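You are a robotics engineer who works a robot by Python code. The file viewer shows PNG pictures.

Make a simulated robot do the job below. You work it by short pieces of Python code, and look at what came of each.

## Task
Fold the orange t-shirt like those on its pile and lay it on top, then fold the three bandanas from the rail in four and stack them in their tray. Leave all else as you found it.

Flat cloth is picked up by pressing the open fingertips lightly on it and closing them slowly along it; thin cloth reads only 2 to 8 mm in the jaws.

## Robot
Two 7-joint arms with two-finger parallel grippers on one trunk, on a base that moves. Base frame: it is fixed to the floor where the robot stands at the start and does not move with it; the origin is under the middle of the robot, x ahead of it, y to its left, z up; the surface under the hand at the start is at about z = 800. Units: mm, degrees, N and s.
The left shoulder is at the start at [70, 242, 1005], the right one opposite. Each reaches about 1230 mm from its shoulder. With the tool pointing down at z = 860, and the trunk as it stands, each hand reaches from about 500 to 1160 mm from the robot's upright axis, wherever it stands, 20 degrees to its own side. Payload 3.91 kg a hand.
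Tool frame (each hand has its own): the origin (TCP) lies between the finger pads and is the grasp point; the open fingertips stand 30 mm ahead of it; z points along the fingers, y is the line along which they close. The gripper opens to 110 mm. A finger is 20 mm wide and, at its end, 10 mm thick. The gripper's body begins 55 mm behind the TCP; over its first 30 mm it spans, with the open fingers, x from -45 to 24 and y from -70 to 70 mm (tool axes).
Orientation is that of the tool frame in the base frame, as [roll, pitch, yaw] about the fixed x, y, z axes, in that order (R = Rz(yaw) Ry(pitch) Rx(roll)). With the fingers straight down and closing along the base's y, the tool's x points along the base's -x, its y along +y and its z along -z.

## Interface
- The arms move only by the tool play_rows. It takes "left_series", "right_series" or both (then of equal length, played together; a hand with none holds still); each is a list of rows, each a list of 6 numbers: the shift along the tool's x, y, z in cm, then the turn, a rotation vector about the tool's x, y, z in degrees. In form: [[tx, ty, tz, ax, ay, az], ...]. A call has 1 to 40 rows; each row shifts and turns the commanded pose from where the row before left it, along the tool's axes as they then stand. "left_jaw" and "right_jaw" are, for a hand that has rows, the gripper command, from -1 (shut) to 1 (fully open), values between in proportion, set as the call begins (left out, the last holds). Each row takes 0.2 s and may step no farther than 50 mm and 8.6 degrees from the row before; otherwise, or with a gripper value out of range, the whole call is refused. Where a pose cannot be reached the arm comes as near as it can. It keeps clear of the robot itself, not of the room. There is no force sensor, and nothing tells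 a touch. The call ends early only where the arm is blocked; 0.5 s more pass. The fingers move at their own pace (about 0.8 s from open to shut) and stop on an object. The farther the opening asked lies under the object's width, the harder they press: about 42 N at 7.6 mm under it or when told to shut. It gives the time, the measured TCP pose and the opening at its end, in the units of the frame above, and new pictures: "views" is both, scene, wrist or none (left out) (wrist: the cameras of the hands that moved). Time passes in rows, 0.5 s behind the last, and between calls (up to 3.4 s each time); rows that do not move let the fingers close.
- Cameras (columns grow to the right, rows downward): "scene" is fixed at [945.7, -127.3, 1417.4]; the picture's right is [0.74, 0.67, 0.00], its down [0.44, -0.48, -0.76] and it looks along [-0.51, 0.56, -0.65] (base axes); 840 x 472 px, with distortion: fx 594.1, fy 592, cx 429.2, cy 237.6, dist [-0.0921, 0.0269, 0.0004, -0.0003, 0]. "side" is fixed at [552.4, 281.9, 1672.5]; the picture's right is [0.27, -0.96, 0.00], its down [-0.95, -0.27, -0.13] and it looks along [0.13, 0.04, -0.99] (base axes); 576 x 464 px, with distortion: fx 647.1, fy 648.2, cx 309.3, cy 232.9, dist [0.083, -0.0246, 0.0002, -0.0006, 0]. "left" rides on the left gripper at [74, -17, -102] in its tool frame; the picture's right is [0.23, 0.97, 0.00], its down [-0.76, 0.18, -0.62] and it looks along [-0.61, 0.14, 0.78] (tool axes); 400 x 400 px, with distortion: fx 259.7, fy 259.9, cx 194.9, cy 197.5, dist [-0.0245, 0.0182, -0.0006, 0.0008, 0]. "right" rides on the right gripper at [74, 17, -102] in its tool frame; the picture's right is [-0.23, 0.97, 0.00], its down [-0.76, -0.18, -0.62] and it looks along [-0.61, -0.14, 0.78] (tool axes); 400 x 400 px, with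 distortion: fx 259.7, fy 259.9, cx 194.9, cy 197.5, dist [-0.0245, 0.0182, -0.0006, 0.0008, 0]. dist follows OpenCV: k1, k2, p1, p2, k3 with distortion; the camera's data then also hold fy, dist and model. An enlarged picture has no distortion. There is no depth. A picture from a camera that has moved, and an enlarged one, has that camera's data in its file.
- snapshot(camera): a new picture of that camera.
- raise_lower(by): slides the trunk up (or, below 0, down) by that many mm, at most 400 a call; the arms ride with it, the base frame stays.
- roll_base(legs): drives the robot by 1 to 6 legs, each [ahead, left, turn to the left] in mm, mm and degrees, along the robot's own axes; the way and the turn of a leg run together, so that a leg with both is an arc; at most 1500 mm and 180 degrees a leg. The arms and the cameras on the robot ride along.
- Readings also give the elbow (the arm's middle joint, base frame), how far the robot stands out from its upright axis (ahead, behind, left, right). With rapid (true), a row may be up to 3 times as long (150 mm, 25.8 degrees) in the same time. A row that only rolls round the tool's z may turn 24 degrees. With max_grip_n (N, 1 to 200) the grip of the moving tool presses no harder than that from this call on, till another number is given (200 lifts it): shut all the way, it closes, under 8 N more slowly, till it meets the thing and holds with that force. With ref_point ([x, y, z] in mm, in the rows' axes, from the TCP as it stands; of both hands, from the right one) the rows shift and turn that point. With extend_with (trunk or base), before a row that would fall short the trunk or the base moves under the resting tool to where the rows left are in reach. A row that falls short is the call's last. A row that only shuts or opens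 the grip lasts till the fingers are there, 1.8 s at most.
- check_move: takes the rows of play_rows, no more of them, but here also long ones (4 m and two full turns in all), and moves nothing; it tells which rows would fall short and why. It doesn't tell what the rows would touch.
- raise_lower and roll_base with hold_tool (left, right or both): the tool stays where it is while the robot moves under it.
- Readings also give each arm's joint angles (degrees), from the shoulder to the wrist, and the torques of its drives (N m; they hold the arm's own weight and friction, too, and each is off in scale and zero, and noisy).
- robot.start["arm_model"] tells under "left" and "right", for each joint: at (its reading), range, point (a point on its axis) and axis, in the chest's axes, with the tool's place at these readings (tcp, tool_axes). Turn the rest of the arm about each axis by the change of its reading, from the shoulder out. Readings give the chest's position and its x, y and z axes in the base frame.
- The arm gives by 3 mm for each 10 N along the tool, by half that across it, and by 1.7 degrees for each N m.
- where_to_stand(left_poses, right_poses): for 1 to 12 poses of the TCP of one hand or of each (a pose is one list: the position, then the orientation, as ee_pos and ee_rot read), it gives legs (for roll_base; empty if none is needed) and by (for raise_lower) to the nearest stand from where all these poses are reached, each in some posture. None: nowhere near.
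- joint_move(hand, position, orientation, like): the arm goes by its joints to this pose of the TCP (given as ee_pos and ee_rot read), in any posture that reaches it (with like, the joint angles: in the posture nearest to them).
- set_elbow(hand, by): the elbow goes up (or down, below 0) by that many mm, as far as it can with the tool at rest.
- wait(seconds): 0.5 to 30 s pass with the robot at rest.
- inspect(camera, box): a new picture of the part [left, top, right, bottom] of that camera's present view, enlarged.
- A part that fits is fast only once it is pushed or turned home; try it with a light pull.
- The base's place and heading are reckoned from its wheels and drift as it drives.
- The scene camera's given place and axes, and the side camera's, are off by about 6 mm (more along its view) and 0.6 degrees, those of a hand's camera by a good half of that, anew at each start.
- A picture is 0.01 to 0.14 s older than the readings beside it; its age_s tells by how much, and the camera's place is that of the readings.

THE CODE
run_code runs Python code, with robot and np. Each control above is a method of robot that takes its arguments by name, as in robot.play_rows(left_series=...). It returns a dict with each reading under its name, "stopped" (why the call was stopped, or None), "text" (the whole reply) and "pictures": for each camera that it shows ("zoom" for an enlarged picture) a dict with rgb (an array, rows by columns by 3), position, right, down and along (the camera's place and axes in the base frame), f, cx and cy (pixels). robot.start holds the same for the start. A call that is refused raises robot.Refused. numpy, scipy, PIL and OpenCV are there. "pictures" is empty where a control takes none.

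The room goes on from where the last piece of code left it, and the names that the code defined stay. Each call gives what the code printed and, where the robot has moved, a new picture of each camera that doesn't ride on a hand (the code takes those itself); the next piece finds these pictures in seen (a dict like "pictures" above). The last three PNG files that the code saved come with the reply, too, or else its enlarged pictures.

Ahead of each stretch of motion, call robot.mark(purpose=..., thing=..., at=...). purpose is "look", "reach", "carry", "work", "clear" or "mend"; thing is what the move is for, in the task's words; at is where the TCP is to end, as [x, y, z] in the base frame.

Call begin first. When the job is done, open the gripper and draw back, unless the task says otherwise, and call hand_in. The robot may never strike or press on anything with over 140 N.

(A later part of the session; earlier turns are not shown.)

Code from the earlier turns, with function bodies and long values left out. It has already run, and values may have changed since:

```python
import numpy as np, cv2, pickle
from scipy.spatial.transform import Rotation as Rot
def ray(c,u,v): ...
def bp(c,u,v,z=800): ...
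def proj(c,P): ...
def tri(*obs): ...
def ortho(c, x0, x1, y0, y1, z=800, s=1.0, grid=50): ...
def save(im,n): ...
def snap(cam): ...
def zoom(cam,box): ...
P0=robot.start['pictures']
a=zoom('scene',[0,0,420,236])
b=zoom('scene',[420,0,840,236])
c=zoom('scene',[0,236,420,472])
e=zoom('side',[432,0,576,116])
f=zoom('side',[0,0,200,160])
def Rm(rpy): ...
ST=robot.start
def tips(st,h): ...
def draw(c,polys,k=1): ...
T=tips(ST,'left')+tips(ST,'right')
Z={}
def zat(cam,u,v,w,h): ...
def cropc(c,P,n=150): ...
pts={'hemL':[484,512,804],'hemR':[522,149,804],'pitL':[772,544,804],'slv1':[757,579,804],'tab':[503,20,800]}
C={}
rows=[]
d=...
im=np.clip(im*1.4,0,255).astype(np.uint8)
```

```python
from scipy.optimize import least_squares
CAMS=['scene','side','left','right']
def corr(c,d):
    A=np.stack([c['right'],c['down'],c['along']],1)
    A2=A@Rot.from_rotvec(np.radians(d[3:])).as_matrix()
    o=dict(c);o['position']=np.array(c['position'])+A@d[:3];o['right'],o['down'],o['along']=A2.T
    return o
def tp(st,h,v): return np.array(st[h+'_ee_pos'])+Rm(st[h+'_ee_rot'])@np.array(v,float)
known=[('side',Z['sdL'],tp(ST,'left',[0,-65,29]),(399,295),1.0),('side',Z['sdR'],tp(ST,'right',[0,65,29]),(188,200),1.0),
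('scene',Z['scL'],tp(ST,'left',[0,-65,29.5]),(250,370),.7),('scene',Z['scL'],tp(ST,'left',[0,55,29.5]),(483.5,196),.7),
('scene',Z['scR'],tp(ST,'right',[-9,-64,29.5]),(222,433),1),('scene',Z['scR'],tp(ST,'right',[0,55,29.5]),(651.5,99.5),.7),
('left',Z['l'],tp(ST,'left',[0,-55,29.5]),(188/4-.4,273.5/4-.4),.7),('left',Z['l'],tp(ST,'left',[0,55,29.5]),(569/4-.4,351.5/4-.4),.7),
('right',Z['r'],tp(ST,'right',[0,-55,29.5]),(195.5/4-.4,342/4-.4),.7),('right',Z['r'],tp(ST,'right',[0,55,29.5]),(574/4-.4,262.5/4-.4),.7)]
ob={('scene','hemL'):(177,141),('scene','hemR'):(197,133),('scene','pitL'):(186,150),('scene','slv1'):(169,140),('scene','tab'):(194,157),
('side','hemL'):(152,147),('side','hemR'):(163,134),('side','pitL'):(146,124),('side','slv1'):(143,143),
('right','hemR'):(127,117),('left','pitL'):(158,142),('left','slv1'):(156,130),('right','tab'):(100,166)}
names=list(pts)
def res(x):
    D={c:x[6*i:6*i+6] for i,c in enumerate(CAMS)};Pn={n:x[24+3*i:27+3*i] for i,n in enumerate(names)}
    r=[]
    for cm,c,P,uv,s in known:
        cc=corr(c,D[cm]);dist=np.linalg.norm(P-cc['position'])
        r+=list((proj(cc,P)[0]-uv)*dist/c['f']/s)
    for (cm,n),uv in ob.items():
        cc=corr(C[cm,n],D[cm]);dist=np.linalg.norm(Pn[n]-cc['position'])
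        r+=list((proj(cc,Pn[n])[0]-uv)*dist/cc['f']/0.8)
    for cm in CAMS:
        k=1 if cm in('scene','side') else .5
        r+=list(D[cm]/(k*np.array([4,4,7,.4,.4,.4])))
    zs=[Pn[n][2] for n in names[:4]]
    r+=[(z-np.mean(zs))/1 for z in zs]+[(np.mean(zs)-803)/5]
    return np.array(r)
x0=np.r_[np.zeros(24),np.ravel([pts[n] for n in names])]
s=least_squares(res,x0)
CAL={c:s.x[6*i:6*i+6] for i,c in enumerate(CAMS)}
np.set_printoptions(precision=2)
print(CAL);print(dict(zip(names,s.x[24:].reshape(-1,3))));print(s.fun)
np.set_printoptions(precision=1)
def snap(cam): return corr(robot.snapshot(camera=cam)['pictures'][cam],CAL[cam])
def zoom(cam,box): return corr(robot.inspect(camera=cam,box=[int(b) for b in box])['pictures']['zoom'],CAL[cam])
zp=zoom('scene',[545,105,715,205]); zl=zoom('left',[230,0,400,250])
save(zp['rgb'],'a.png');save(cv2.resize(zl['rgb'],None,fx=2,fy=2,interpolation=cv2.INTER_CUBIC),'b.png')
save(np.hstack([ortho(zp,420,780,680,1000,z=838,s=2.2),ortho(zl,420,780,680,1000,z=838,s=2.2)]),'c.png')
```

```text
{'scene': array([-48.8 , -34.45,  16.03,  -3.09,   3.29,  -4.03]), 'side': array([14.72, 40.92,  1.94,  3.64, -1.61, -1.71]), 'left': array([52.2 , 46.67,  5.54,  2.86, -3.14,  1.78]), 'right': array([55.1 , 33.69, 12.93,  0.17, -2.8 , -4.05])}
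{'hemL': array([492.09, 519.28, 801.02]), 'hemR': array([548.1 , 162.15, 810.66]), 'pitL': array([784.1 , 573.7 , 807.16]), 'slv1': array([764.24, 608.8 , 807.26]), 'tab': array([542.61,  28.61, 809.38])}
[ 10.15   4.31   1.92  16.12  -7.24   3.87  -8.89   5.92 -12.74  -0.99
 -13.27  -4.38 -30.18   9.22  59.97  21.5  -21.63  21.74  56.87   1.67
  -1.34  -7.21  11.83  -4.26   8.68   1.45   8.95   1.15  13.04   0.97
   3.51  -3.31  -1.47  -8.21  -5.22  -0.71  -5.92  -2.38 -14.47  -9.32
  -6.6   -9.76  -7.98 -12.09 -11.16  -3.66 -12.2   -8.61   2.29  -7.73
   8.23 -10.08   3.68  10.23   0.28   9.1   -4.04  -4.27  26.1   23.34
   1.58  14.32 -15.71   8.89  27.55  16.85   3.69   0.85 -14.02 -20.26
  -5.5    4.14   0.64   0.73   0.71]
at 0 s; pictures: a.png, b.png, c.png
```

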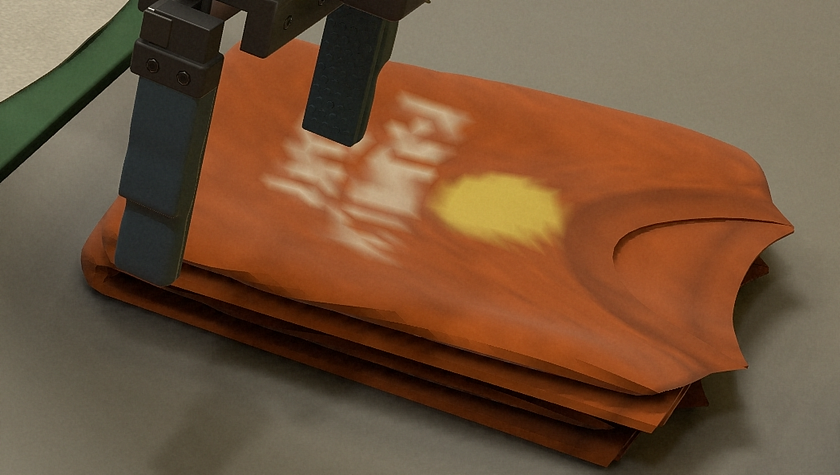

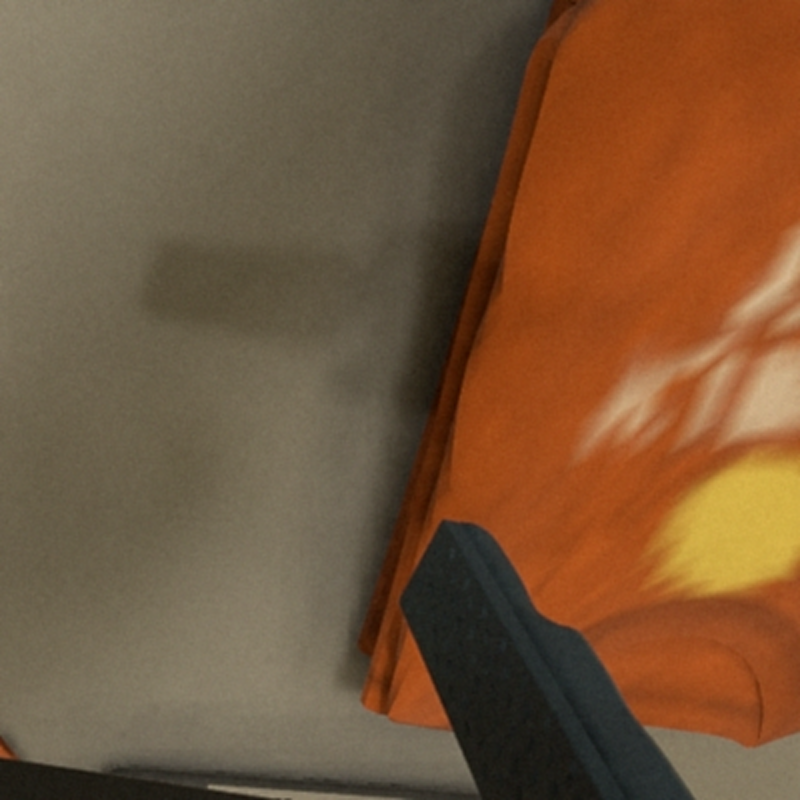

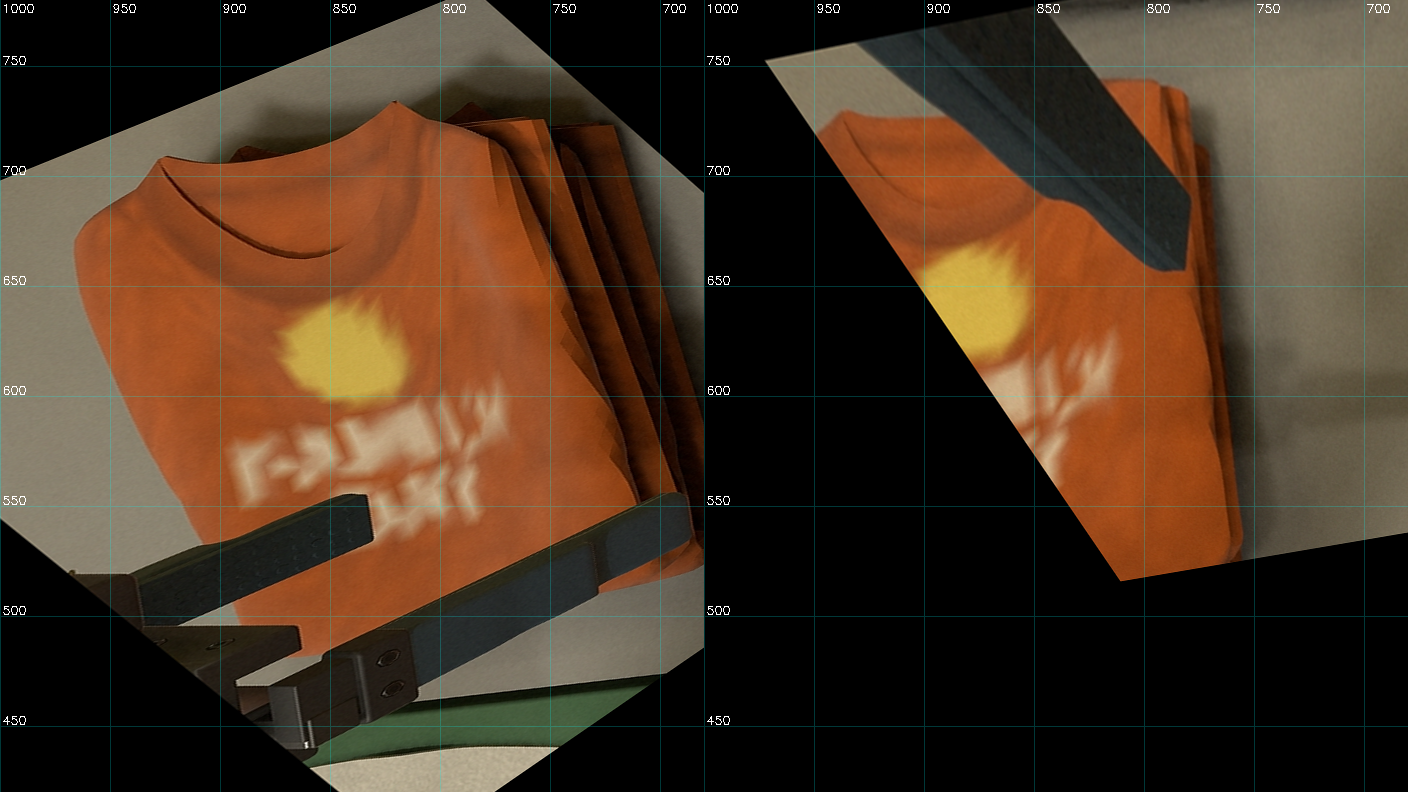

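```python
known[6:]=[('left',Z['l'],tp(ST,'left',[0,-55,29.5]),(188/2-.25,273.5/2-.25),.7),('left',Z['l'],tp(ST,'left',[0,55,29.5]),(569/2-.25,351.5/2-.25),.7),
('right',Z['r'],tp(ST,'right',[0,-55,29.5]),(195.5/2-.25,342/2-.25),.7),('right',Z['r'],tp(ST,'right',[0,55,29.5]),(574/2-.25,262.5/2-.25),.7)]
s=least_squares(res,x0)
CAL={c:s.x[6*i:6*i+6] for i,c in enumerate(CAMS)}
np.set_printoptions(precision=2)
print(CAL);print(dict(zip(names,s.x[24:].reshape(-1,3))));print(s.fun)
np.set_printoptions(precision=1)
zp=zoom('scene',[545,105,715,205]); zl=zoom('left',[230,0,400,250])
save(np.hstack([ortho(zp,420,780,680,1000,z=838,s=2.2),ortho(zl,420,780,680,1000,z=838,s=2.2)]),'c.png')
print('sun',tri((zp,498,207),(zl,760/2,525/2)),'collar L',tri((zp,793,231),(zl,750/2,745/2)),'corner',tri((zp,652,433),(zl,364/2,706/2)),tri((zp,612,466),(zl,360/2,645/2)))
sd=snap('side');sc=snap('scene')
save(ortho(sd,430,1050,0,750,z=803,s=1.6),'o_side.png')
```

```text
{'scene': array([-6.16, -1.25, -4.51, -0.24, -0.34, -0.53]), 'side': array([-0.96, -0.14,  5.2 , -0.35, -0.09, -0.16]), 'left': array([ 0.42,  0.47,  4.07, -0.  , -0.06,  0.01]), 'right': array([ 3.86,  2.87,  4.04, -0.01,  0.13,  0.  ])}
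{'hemL': array([479.19, 511.19, 803.01]), 'hemR': array([522.05, 148.62, 803.42]), 'pitL': array([770.61, 546.62, 802.5 ]), 'slv1': array([750.97, 580.55, 803.34]), 'tab': array([508.77,  14.56, 799.66])}
[-0.09 -1.03 -0.14  0.04 -0.27  0.19 -0.54  0.03  0.09 -0.28 -0.78 -0.22
  0.54  0.21 -0.15 -0.03  0.89  0.18 -0.19  0.55  0.56 -0.1  -0.25  0.55
  0.35 -0.4   0.36  0.19  0.41 -0.05  0.26  0.47 -0.03 -0.17  0.11  0.33
 -0.2   0.17  0.3  -0.22 -0.21  0.17 -0.17 -0.3  -0.39 -0.05 -1.54 -0.31
 -0.64 -0.6  -0.86 -1.32 -0.24 -0.03  0.74 -0.88 -0.24 -0.4   0.21  0.23
  1.16 -0.01 -0.3   0.06  1.93  1.44  1.15 -0.06  0.63  0.01 -0.06  0.35
 -0.56  0.27  0.01]
sun (array([609.4, 825.3, 834.9]), [0.8, 0.8]) collar L (array([700.6, 898.3, 827.9]), [2.2, 2.2]) corner (array([716.7, 742.6, 823.5]), [0.3, 0.3]) (array([706.2, 742.4, 801.7]), [1.3, 1.3])
at 0 s; pictures: c.png, o_side.png
```

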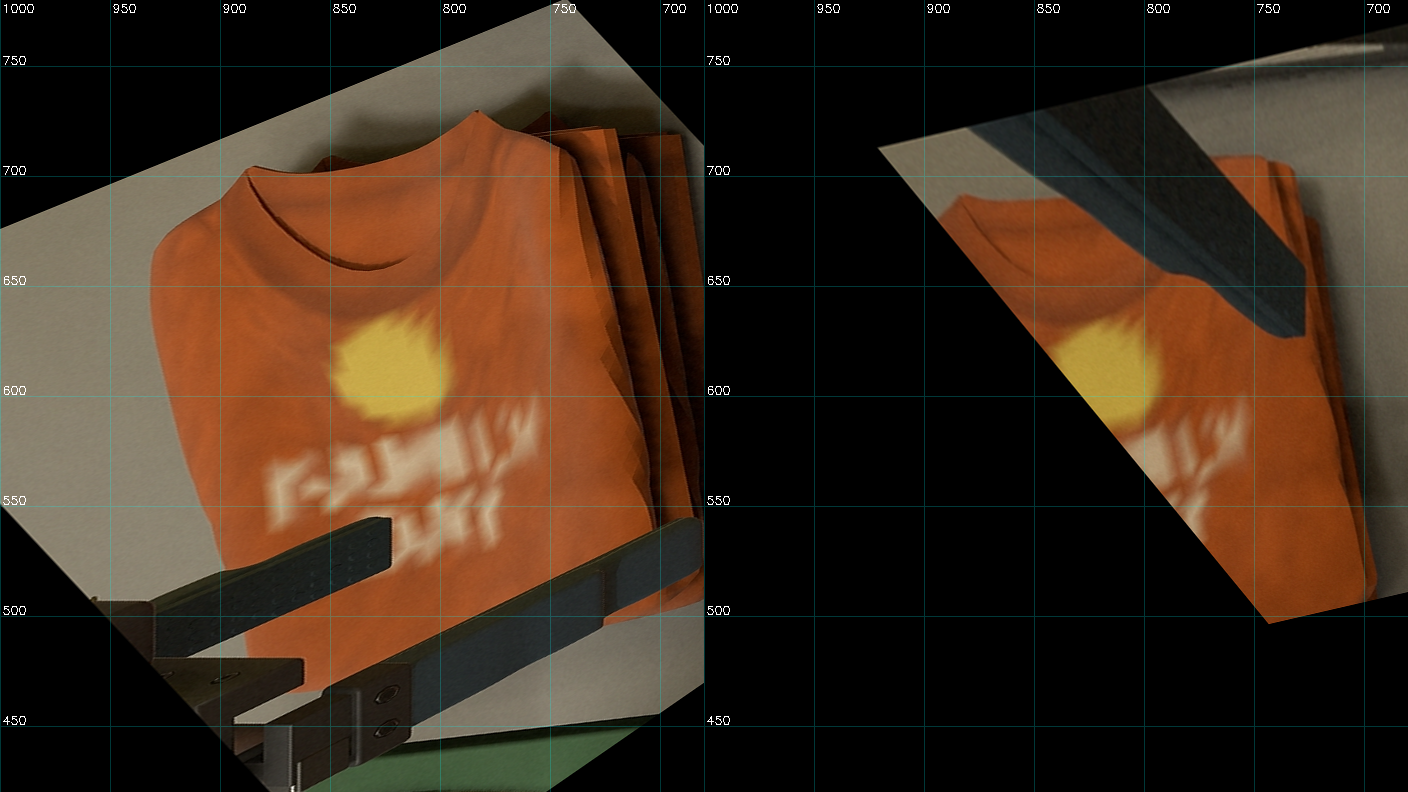

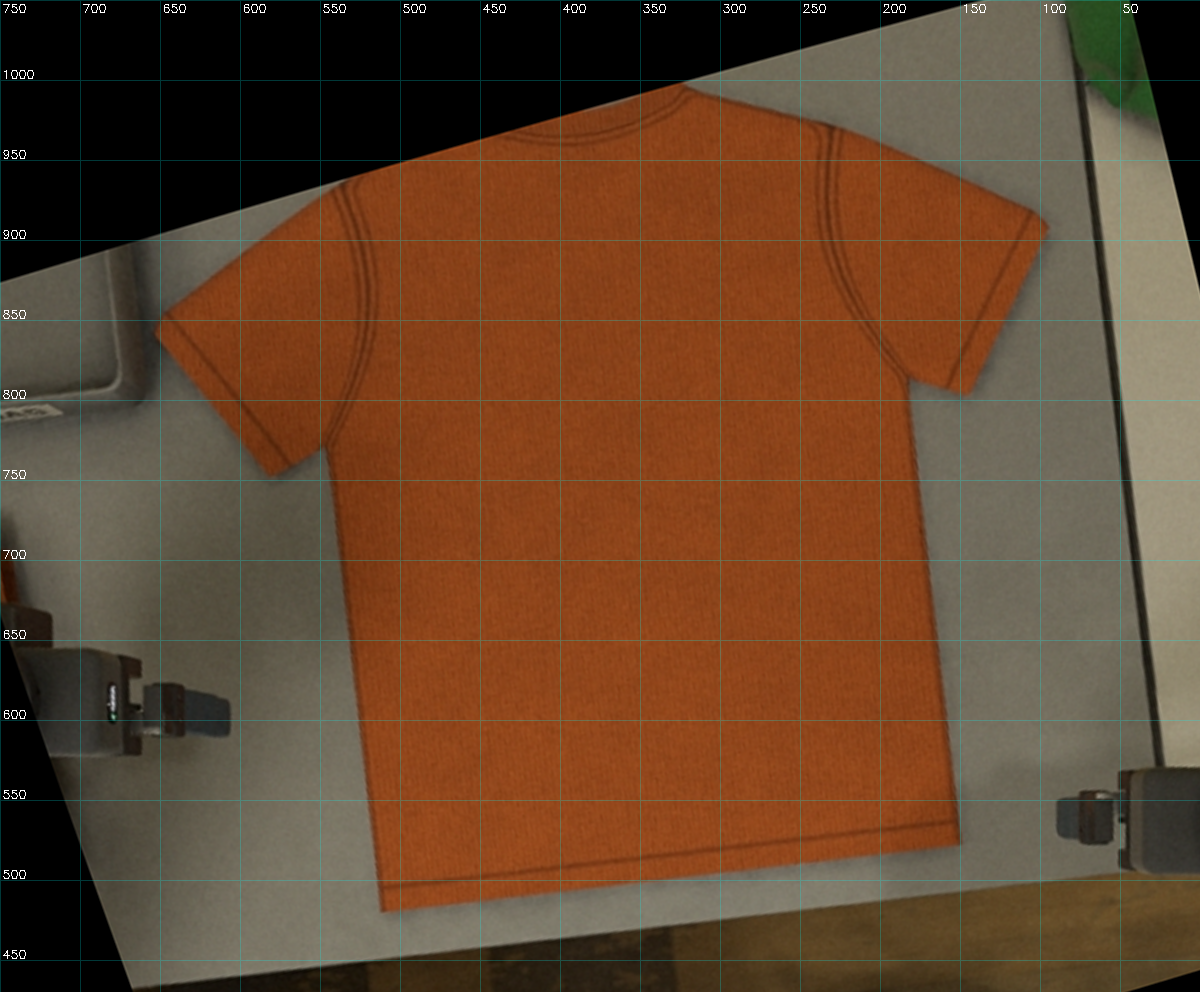

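```python
from scipy.interpolate import PchipInterpolator, CubicSpline
from scipy.spatial.transform import Slerp, RotationSpline
def Rz(a): return Rot.from_euler('z',a,degrees=True).as_matrix()
def hd(a): return np.array([np.cos(np.radians(a)),np.sin(np.radians(a)),0.])
def ori(yaw,lean=0,to=0):
    # fingers down, hand camera looking along heading yaw; the body leans by `lean` toward heading `to`
    R=Rz(yaw)@np.diag([-1.,1,-1])
    return Rot.from_rotvec(np.radians(lean)*hd(to+90)).as_matrix()@R
def rpy(R): return Rot.from_matrix(R).as_euler('xyz',degrees=True)
def tipP(p,R): return (np.array(p,float)-30*R[:,2],R)   # TCP pose from fingertip centre
def p6(P): return [float(a) for a in np.r_[P[0],rpy(P[1])]]
TH=6.75; O=np.array([500.6,329.9,0])
def S(u,v,z): return O+u*hd(TH)+v*hd(TH+90)+np.array([0,0,z])
def toS(p): d=np.array(p)-O; return np.array([d@hd(TH),d@hd(TH+90),p[2]])
Lp=[tipP(S(365,255,803),ori(TH)),tipP(S(365,-65,815),ori(TH,35,TH-90)),tipP(S(25,-165,803),ori(TH)),tipP(S(25,-25,815),ori(TH,35,TH+90)),
    tipP(S(15,75,808),ori(TH-90)),tipP(S(470,75,820),ori(TH-90,30,TH)),tipP([700,845,1090],ori(12)),tipP([490,795,850],ori(102,40,192))]
Rp=[tipP(S(25,165,803),ori(TH)),tipP(S(25,25,815),ori(TH,35,TH-90)),tipP(S(365,-255,803),ori(TH)),tipP(S(365,65,815),ori(TH,35,TH+90)),
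    tipP(S(15,-75,808),ori(TH+90)),tipP(S(470,-75,820),ori(TH+90,30,TH))]
w=robot.where_to_stand(left_poses=[p6(p) for p in Lp],right_poses=[p6(p) for p in Rp]);print(w['text'])
zt=zoom('scene',[670,150,840,320]); zs=zoom('side',[0,0,130,105])
save(zt['rgb'],'a.png');save(zs['rgb'],'b.png')
save(np.hstack([ortho(zt,740,1040,600,960,z=838,s=2),ortho(zs,740,1040,600,960,z=838,s=2)]),'c.png')
```

```text
legs: [[300.0, 300.0, 0.0]]
by: 400.0
at 0 s; pictures: scene, side, a.png, b.png, c.png
```

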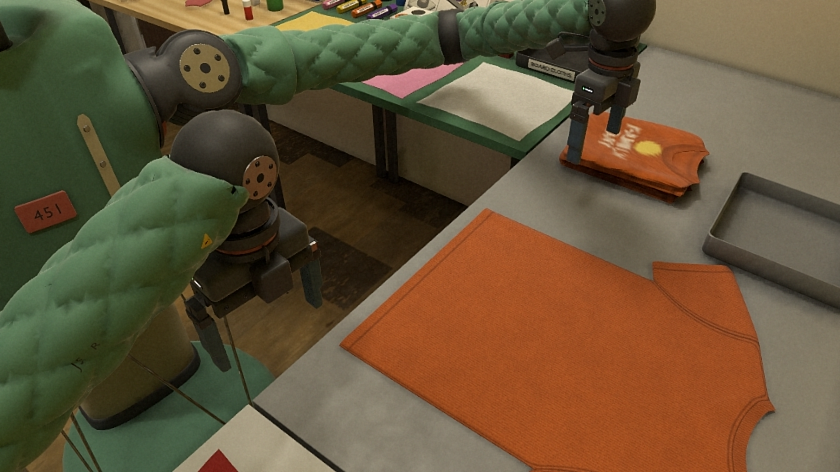

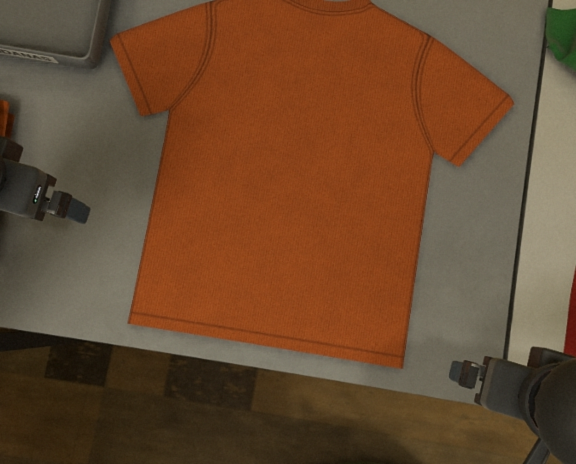

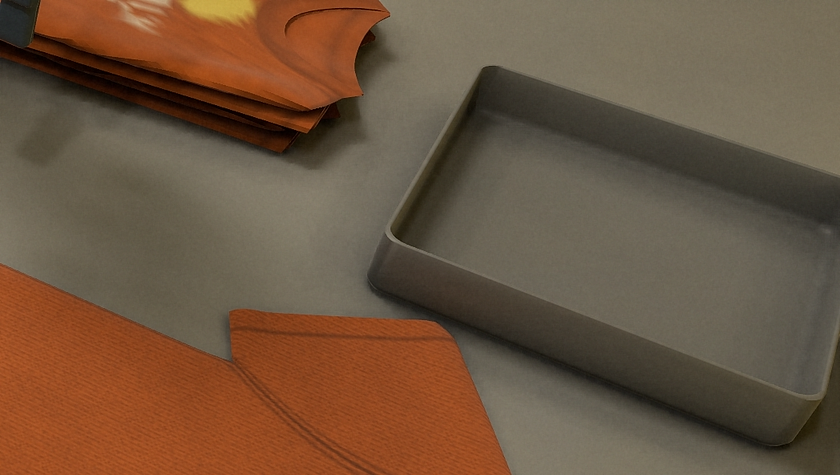

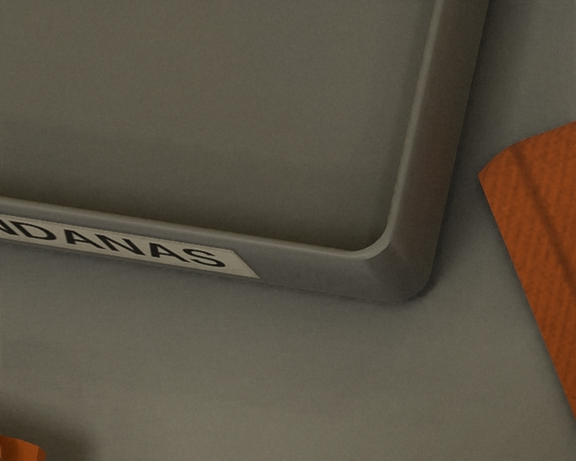

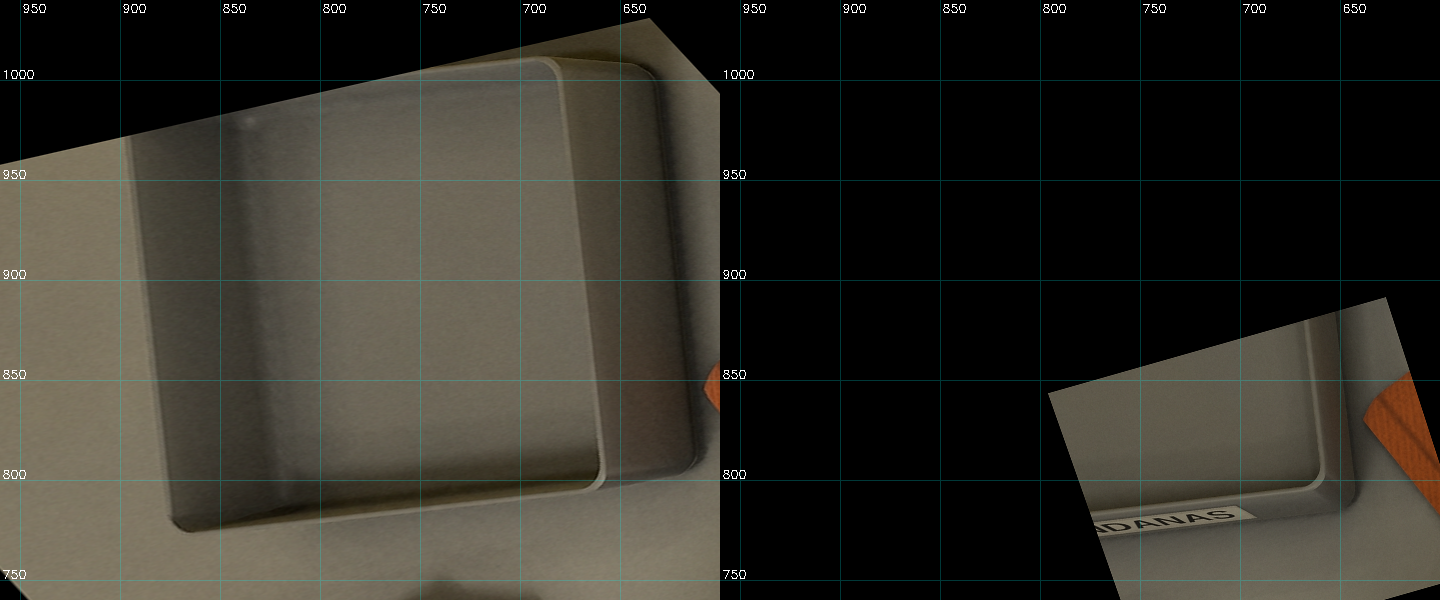

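```python
AM=robot.start['arm_model']
def rv(a,t):
    K=np.array([[0,-a[2],a[1]],[a[2],0,-a[0]],[-a[1],a[0],0]]);return np.eye(3)+np.sin(t)*K+(1-np.cos(t))*K@K
MD={h:dict(at=np.array(AM[h]['at']),pt=np.array(AM[h]['point']),ax=np.array([np.array(a)/np.linalg.norm(a) for a in AM[h]['axis']]),rg=np.array(AM[h]['range']),tcp=np.array(AM[h]['tcp']),R=np.array(AM[h]['tool_axes']).T) for h in('left','right')}
def fk(h,q,ch):
    m=MD[h];R=ch[1].copy();t=ch[0].copy();pts=[];axs=[]
    for i in range(7):
        pts.append(R@m['pt'][i]+t);axs.append(R@m['ax'][i])
        Q=rv(m['ax'][i],np.radians(q[i]-m['at'][i]));t=t+R@(m['pt'][i]-Q@m['pt'][i]);R=R@Q
    return R@m['tcp']+t,R@m['R'],np.array(pts),np.array(axs)
def chest(x,y,a,dz): return (np.array([x,y,1004.3+dz])+Rz(a)@np.array([7.2,3,0]),Rz(a)@np.array(ST['chest axes']).T)
def ik(h,P,ch,q0,it=120):
    m=MD[h];q=np.array(q0,float);lo=m['rg'][:,0]+1;hi=m['rg'][:,1]-1;mid=(lo+hi)/2;half=(hi-lo)/2
    for k in range(it):
        p,R,pts,axs=fk(h,q,ch)
        e=np.r_[P[0]-p,300*Rot.from_matrix(P[1]@R.T).as_rotvec()]
        J=np.vstack([np.cross(axs,p-pts).T,300*axs.T])
        Ji=J.T@np.linalg.inv(J@J.T+400*np.eye(6))
        s=(q-mid)/half
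        g=-(s**5)*0.15*(k<it-20)
        dq=Ji@e+(np.eye(7)-np.linalg.pinv(J)@J)@g
        dq*=min(1,0.2/max(1e-9,abs(dq).max()))
        q=np.clip(q+np.degrees(dq),lo,hi)
    p,R,pts,axs=fk(h,q,ch)
    return q,np.linalg.norm(P[0]-p),np.degrees(np.linalg.norm(Rot.from_matrix(P[1]@R.T).as_rotvec())),pts
print(fk('left',ST['left_joint angles'],chest(.7,1.1,-.1,0))[:2])
for st in [(0,0,0,150),(100,250,7,150),(100,250,7,300)]:
    print(st)
    for h,PP in(('left',Lp),('right',Rp)):
        for P in PP:
            q,e,er,pt=ik(h,P,chest(*st),ST[h+'_joint angles'])
            print('  ',h,P[0].round(),q.round(),round(e),round(er),pt[3].round())
```

```text
(array([588.3, 621.1, 962.6]), array([[-1.,  0.,  0.],
       [ 0.,  1.,  0.],
       [-0.,  0., -1.]]))
(0, 0, 0, 150)
   left [833. 626. 833.] [ 71.  62. -76.  76.  82. -85.  20.] 0 0 [ 341.  703. 1071.]
   left [873. 291. 840.] [  93.   33. -112.   82.   76.  -99.   56.] 0 0 [ 542.  506. 1162.]
   left [545. 169. 833.] [ 78.  53. -94. 131.  75. -85.  86.] 0 0 [ 417.  650. 1076.]
   left [526. 325. 840.] [ 12.  75. -26. 130.  94. -63.  46.] 0 0 [ 135.  760. 1011.]
   left [507. 406. 838.] [ 42.  80. -56. 133.  76. -85. -32.] 0 0 [ 166.  769. 1079.]
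   left [973. 461. 846.] [  82.   24.  -92.   22.   95. -111.  -84.] 0 0 [ 575.  423. 1084.]
   left [ 700.  845. 1120.] [ 102.   77.  -87.   72.   88. -104.    6.] 0 0 [ 222.  761. 1188.]
   left [471. 791. 873.] [ 63. 114. -89. 117.  67. -26. 121.] 0 0 [ -97.  750. 1241.]
   right [506. 497. 833.] [ 79. -22. -95.  75.  80. -87.  92.] 10 1 [ 547.   -7. 1058.]
   right [525. 341. 840.] [ 63.   6. -83. 106.  66. -66.  89.] 0 0 [ 556. -262.  917.]
   right [893. 120. 833.] [ 82.   8. -92.  67.  84. -84.  52.] 0 0 [ 604. -286. 1078.]
   right [853. 454. 840.] [  78.  -22.  -88.    3.   53. -104.   40.] 419 23 [ 547.   -6. 1058.]
   right [524. 257. 838.] [  86.    2. -100.  106.   83.  -81.    7.] 0 0 [ 609. -229. 1110.]
   right [991. 312. 846.] [  83.  -22.  -82.    3.   90. -105.  -64.] 148 10 [ 554.   -7. 1098.]
(100, 250, 7, 150)
   left [833. 626. 833.] [ 78.  51. -89. 101.  81. -84.  50.] 0 0 [ 447.  939. 1082.]
   left [873. 291. 840.] [  96.    6. -116.   84.   90.  -99.   75.] 0 0 [ 672.  588. 1197.]
   left [545. 169. 833.] [  85.   13. -103.  126.   78.  -82.  114.] 0 0 [ 657.  651. 1101.]
   left [526. 325. 840.] [ 45.  47. -68. 142.  65. -70.  85.] 0 0 [380. 904. 888.]
   left [507. 406. 838.] [  80.   45. -101.  143.   72.  -85.    9.] 3 0 [ 491.  904. 1081.]
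   left [973. 461. 846.] [  85.   20.  -99.   60.  111. -102.  -50.] 0 0 [ 637.  708. 1108.]
   left [ 700.  845. 1120.] [ 105.   75.  -91.  107.   98. -102.   38.] 0 0 [ 247. 1027. 1201.]
   left [471. 791. 873.] [  86.  110. -111.  143.   34.  -51.  151.] 47 4 [ -74.  996. 1151.]
   right [506. 497. 833.] [  85.    6. -102.  120.   80.  -82.  115.] 0 0 [ 736.   59. 1102.]
   right [525. 341. 840.] [ 53.  40. -76. 139.  61. -68.  93.] 0 0 [ 589. -256.  896.]
   right [893. 120. 833.] [ 80.  47. -91. 102.  82. -83.  56.] 0 0 [ 632. -302. 1088.]
   right [853. 454. 840.] [  95.    0. -115.   78.   92. -101.   75.] 0 0 [ 731.  113. 1186.]
   right [524. 257. 838.] [  84.   36. -103.  140.   74.  -83.   16.] 0 0 [ 687. -211. 1096.]
   right [991. 312. 846.] [  85.   15.  -98.   57.  111. -102.  -47.] 0 0 [ 736.  -24. 1101.]
(100, 250, 7, 300)
   left [833. 626. 833.] [ 62.  48. -81.  95.  70. -80.  47.] 0 0 [ 437.  914. 1126.]
   left [873. 291. 840.] [  81.    5. -113.   76.   77.  -98.   74.] 0 0 [ 667.  579. 1210.]
   left [545. 169. 833.] [  65.   15. -102.  119.   60.  -86.  107.] 0 0 [ 601.  664. 1075.]
   left [526. 325. 840.] [ 24.  44. -62. 132.  54. -67.  70.] 0 0 [279. 872. 938.]
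   left [507. 406. 838.] [ 58.  46. -96. 135.  53. -86.   2.] 0 0 [ 432.  898. 1085.]
   left [973. 461. 846.] [ 74.  16. -95.  50. 101. -98. -56.] 0 0 [ 632.  670. 1157.]
   left [ 700.  845. 1120.] [ 80.  76. -78. 110.  89. -93.  38.] 0 0 [ 236. 1031. 1284.]
   left [471. 791. 873.] [  87.   99. -133.  138.    6.  -45.  171.] 0 2 [  15. 1025. 1282.]
   right [506. 497. 833.] [  66.    8. -102.  113.   62.  -86.  109.] 0 0 [ 690.   34. 1077.]
   right [525. 341. 840.] [ 35.  39. -75. 130.  50. -63.  81.] 0 0 [ 498. -265.  952.]
   right [893. 120. 833.] [ 66.  44. -86.  95.  71. -78.  53.] 0 0 [ 617. -283. 1135.]
   right [853. 454. 840.] [  80.   -1. -112.   69.   78. -100.   74.] 0 0 [ 720.  122. 1199.]
   right [524. 257. 838.] [  63.   37. -101.  132.   55.  -85.    9.] 0 0 [ 632. -228. 1090.]
   right [991. 312. 846.] [ 74.  11. -94.  47. 101. -98. -53.] 0 0 [ 718.   14. 1151.]
at 0 s; pictures: none, as the robot has not moved
```

```python
robot.mark(purpose='reach',thing='orange t-shirt',at=[595,626,1215])
r=robot.raise_lower(by=260);print(r['text']);ST1=r
l=snap('left');rr=snap('right')
save(cv2.resize(np.hstack([l['rgb'],rr['rgb']]),None,fx=2,fy=2,interpolation=cv2.INTER_CUBIC),'hands.png')
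```

```text
t: 3.8
left_ee_pos: [595.7, 625.6, 1213.5]
left_ee_rot: [-179.9, -0.2, -180.0]
left_gripper_width: 110.0
left_joint angles: [34.4, 80.1, -11.4, 110.4, 90.0, -114.5, 24.3]
left_joint torques: [14.48, 22.98, 21.08, 2.36, 0.07, -0.12, -0.51]
left_elbow: [157.0, 774.0, 1203.0]
right_ee_pos: [541.4, 53.1, 1218.1]
right_ee_rot: [-179.9, -0.1, 179.9]
right_gripper_width: 110.0
right_joint angles: [88.8, 23.8, -70.6, 122.8, 99.1, -106.3, 100.2]
right_joint torques: [40.87, 1.15, 19.74, -1.58, 0.46, -0.04, -0.16]
right_elbow: [579.0, -428.0, 1267.0]
trunk travel left (down, up): [-710.0, 230.0]
robot x, y, heading: [0.7, 1.1, -0.1]
stands out: [660.0, 270.0, 860.0, 510.0]
chest position: [10.1, 5.1, 1264.3]
chest axes: [[1.0, 0.0, -0.008], [0.0, 1.0, -0.0041], [0.008, 0.0041, 1.0]]
at 4 s; pictures: scene, side, hands.png
```

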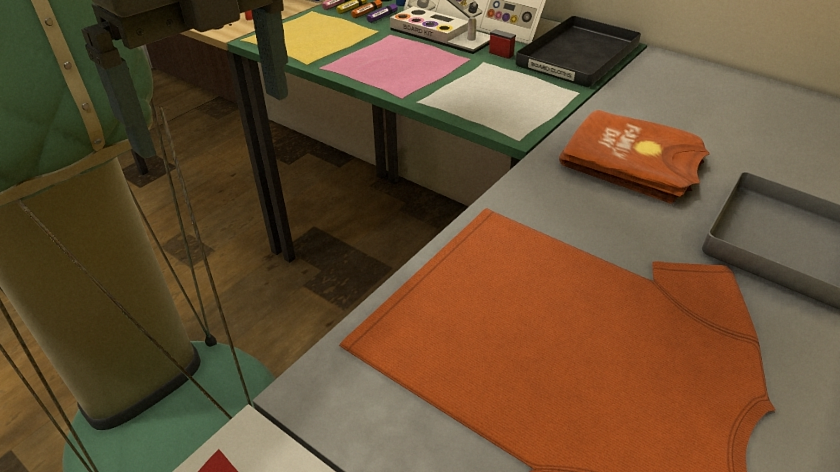

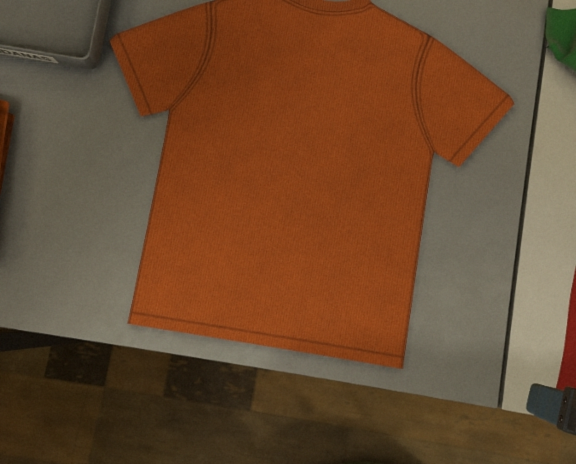

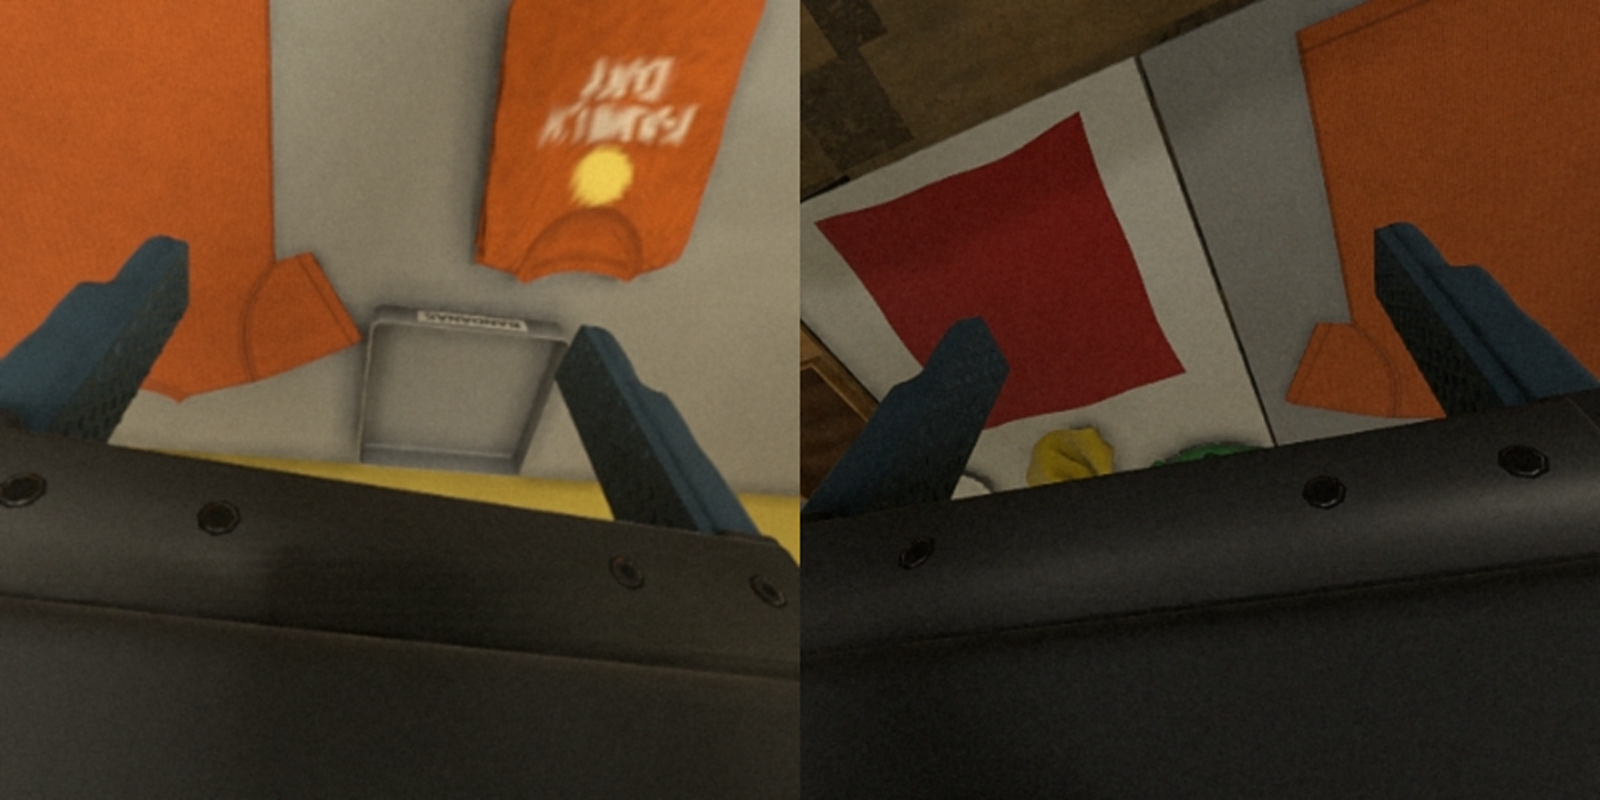

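```python
l1=zoom('left',[0,0,400,300]); r1=zoom('right',[0,0,400,300])
save(np.hstack([ortho(r1,400,1250,-600,400,z=800,s=.9)[:, :],ortho(l1,400,1250,300,1200,z=800,s=.9)]),'a.png')
zp=zoom('scene',[550,105,715,205]); zl=zoom('left',[220,0,400,180])
PILE0=zp
save(zp['rgb'],'b.png')
save(np.hstack([ortho(zp,420,780,680,1000,z=833,s=2.2),ortho(zl,420,780,680,1000,z=833,s=2.2)]),'c.png')
SC0=snap('scene');SD0=snap('side')
```

```text
at 4 s; pictures: a.png, b.png, c.png
```

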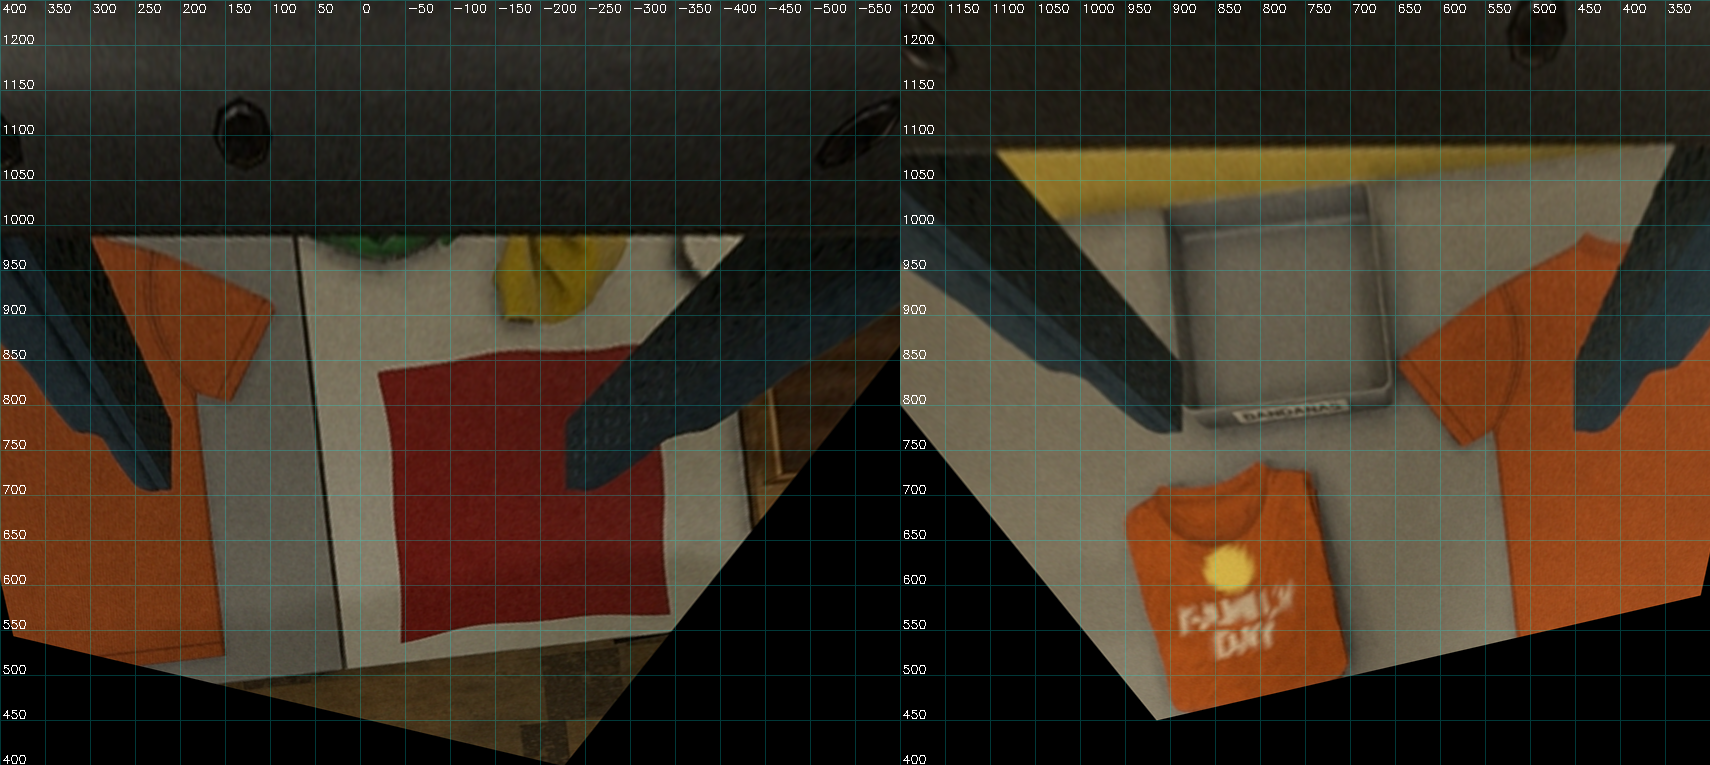

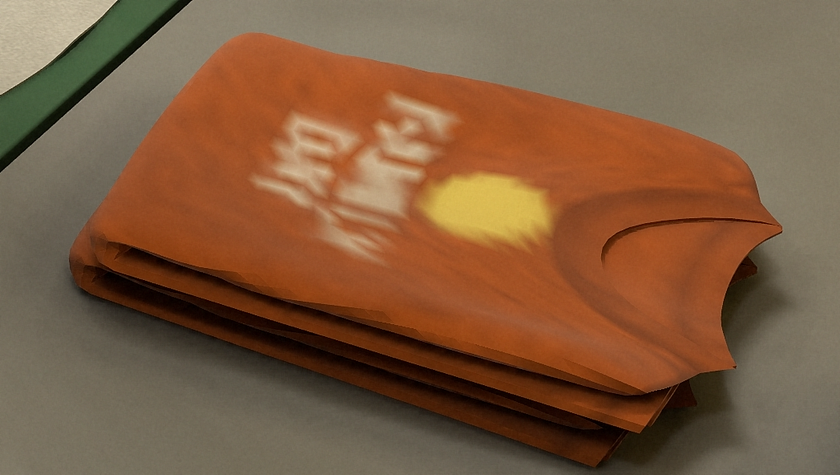

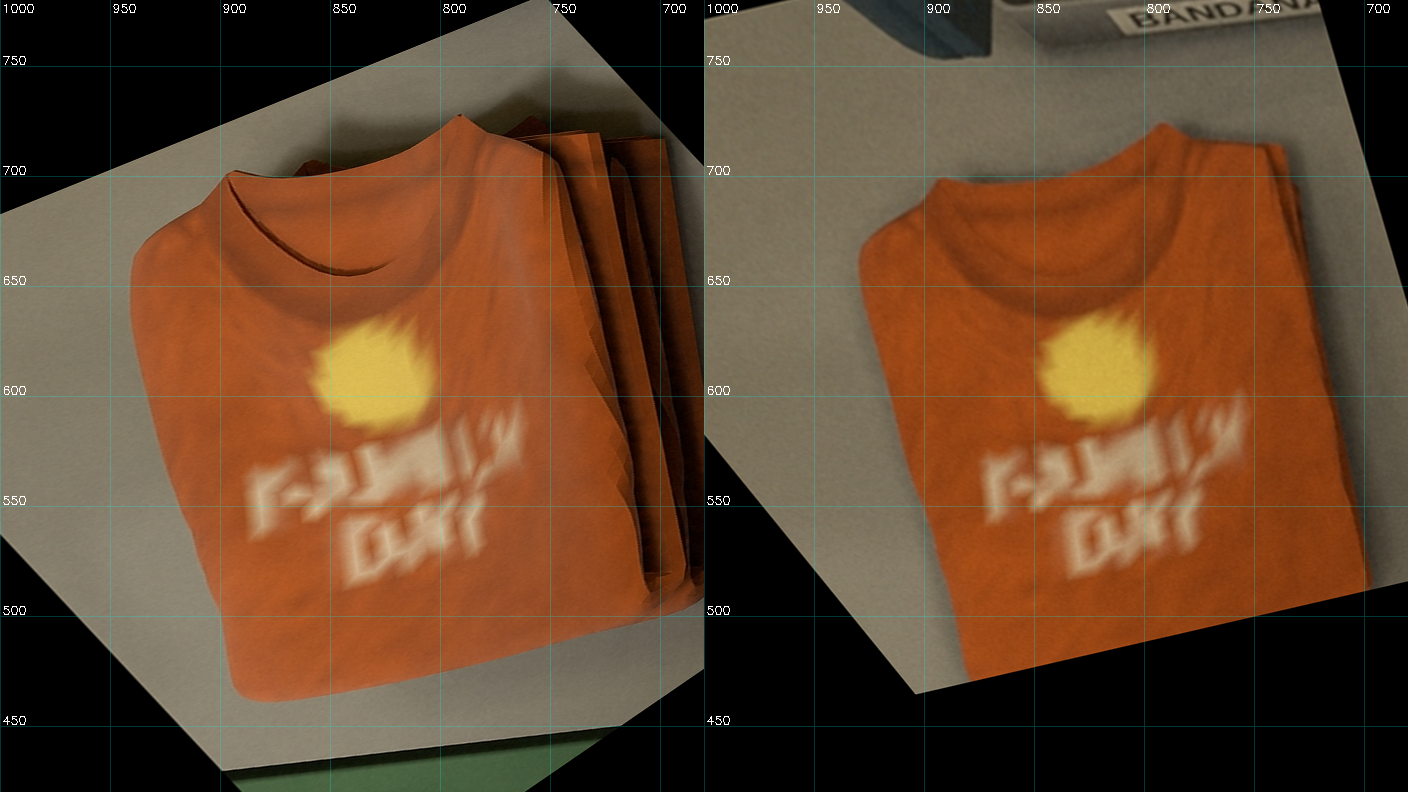

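```python
CUR={'st':ST1}
def meas(h,st=None):
    st=st or CUR['st']; return (np.array(st[h+'_ee_pos'],float),Rm(st[h+'_ee_rot']))
CMD={h:meas(h) for h in('left','right')}
def sync(r):
    CUR['st']=r
    for h in('left','right'): CMD[h]=meas(h)
def dense(keys,n=400,ts=None):
    ts=np.linspace(0,1,len(keys)) if ts is None else np.array(ts)
    ps=np.array([k[0] for k in keys]); t=np.linspace(0,1,n)
    P=PchipInterpolator(ts,ps)(t) if len(keys)>2 else ps[0]+t[:,None]*(ps[1]-ps[0])
    Rr=Slerp(ts,Rot.from_matrix(np.array([k[1] for k in keys])))(t)
    return P,Rr
def plan(paths,v=40,w=7.5,ease=2.0,nmin=1):
    # paths: {hand:[key poses]} (equal counts); v mm and w degrees per row at most
    K={h:[CMD[h]]+list(k) for h,k in paths.items()}
    m=len(next(iter(K.values())))
    seg=np.zeros(m-1)
    for h,k in K.items():
        for i in range(m-1):
            seg[i]=max(seg[i],np.linalg.norm(k[i+1][0]-k[i][0])/v,np.degrees(Rot.from_matrix(k[i][1].T@k[i+1][1]).magnitude())/w,1e-3)
    ts=np.r_[0,np.cumsum(seg)]/seg.sum()
    D={h:dense(k,800,ts) for h,k in K.items()}
    c=np.zeros(799)
    for h,(P,Rr) in D.items():
        c=np.maximum(c,np.maximum(np.linalg.norm(np.diff(P,axis=0),axis=1)/v,np.degrees((Rr[:-1].inv()*Rr[1:]).magnitude())/w))
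    s=np.r_[0,np.cumsum(c+1e-9)]
    n=max(nmin,int(np.ceil(s[-1]+ease)))
    tt=np.arange(n)+.5; wt=np.minimum(1,np.minimum(tt,n-tt)/max(ease,1e-6))
    while (wt/wt.sum()*s[-1]).max()>1.001:
        n+=1;tt=np.arange(n)+.5; wt=np.minimum(1,np.minimum(tt,n-tt)/max(ease,1e-6))
    sk=np.cumsum(wt)/wt.sum()*s[-1]
    f=np.clip(np.interp(sk,s,np.linspace(0,1,800)),0,1)
    out={}
    for h,(P,Rr) in D.items():
        g=np.linspace(0,1,800); sl=Slerp(g,Rr)
        out[h]=[(np.array([np.interp(a,g,P[:,j]) for j in range(3)]),sl(a).as_matrix()) for a in f]
    return out
def torows(h,poses,start=None):
    p,R=start or CMD[h];rows=[]
    for q,Q in poses:
        rows.append([float(a) for a in np.r_[R.T@(q-p)/10,Rot.from_matrix(R.T@Q).as_rotvec(degrees=True)]]);p,R=q,Q
    return rows
def jaw(mm): return float(np.clip(mm/55-1,-1,1))
def report(r):
    print('t',r['t'],'stopped',r['stopped'])
    for h in('left','right'):
        p,R=meas(h,r)
        print(' ',h,'tip',(p+30*R[:,2]).round(1),'err',(p-CMD[h][0]).round(1),round(float(np.degrees(Rot.from_matrix(R.T@CMD[h][1]).magnitude())),1),'w',r[h+'_gripper_width'],'q',np.round(r[h+'_joint angles']),'elb',r[h+'_elbow'])
def check(pl):
    r=robot.check_move(**{h+'_series':torows(h,p) for h,p in pl.items()});print(len(next(iter(pl.values()))),'rows:',r['text']);return r
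def play(pl,jaws=None,quiet=False,**kw):
    n=len(next(iter(pl.values())))
    for i in range(0,n,40):
        a={h+'_series':torows(h,p[i:i+40]) for h,p in pl.items()}
        if i==0:
            for h,j in (jaws or {}).items(): a[h+'_jaw']=jaw(j)
        r=robot.play_rows(**a,**kw);CUR['st']=r
        for h,p in pl.items(): CMD[h]=p[i:i+40][-1]
        if r['stopped']:
            print(r['text']);report(r);sync(r);return r
    if not quiet: report(r)
    return r
def hands(name='hands.png',k=2):
    l=snap('left');rr=snap('right')
    save(cv2.resize(np.hstack([l['rgb'][::-1,::-1],rr['rgb'][::-1,::-1]]),None,fx=k,fy=k,interpolation=cv2.INTER_CUBIC),name);return l,rr
pl=plan({'left':[(np.array([640,470,1170.]),ori(0,55,180))],'right':[(np.array([560,60,1150.]),ori(0,55,180))]})
check(pl)
```

```text
10 rows: every row is in reach
at 4 s; pictures: scene, side
```

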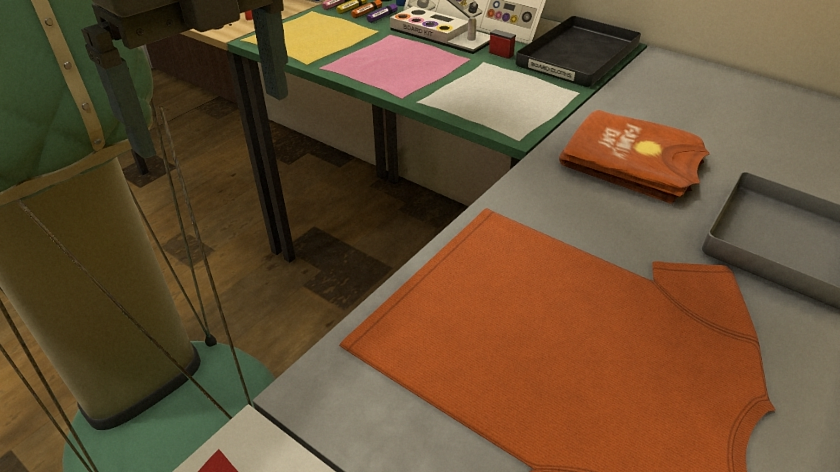

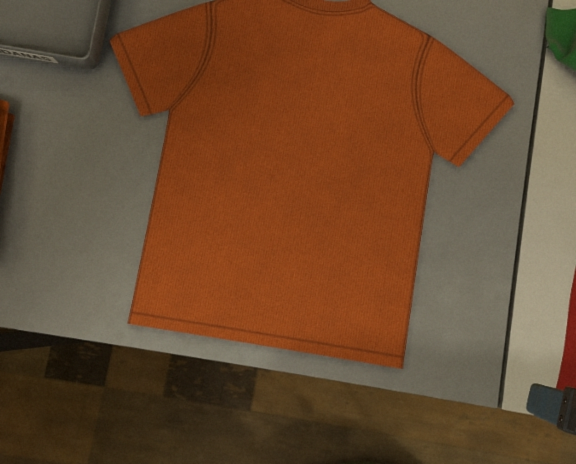

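```python
robot.mark(purpose='look',thing='rail with bandanas and the wall behind the shirt',at=[640,470,1170])
r=play(pl)
LK1=hands()
```

```text
t 6.9 stopped None
  left tip [ 661.9  470.1 1155. ] err [-2.7  0.1  2.2] 0.1 w 110.0 q [ 26.  95. -25. 136.  47. -52.  62.] elb [86.0, 783.0, 1309.0]
  right tip [ 582.4   59.4 1134.6] err [-2.2 -0.7  1.7] 0.3 w 110.0 q [ 103.   21. -100.  139.   44. -103.  116.] elb [578.0, -399.0, 1372.0]
at 7 s; pictures: scene, side, hands.png
```

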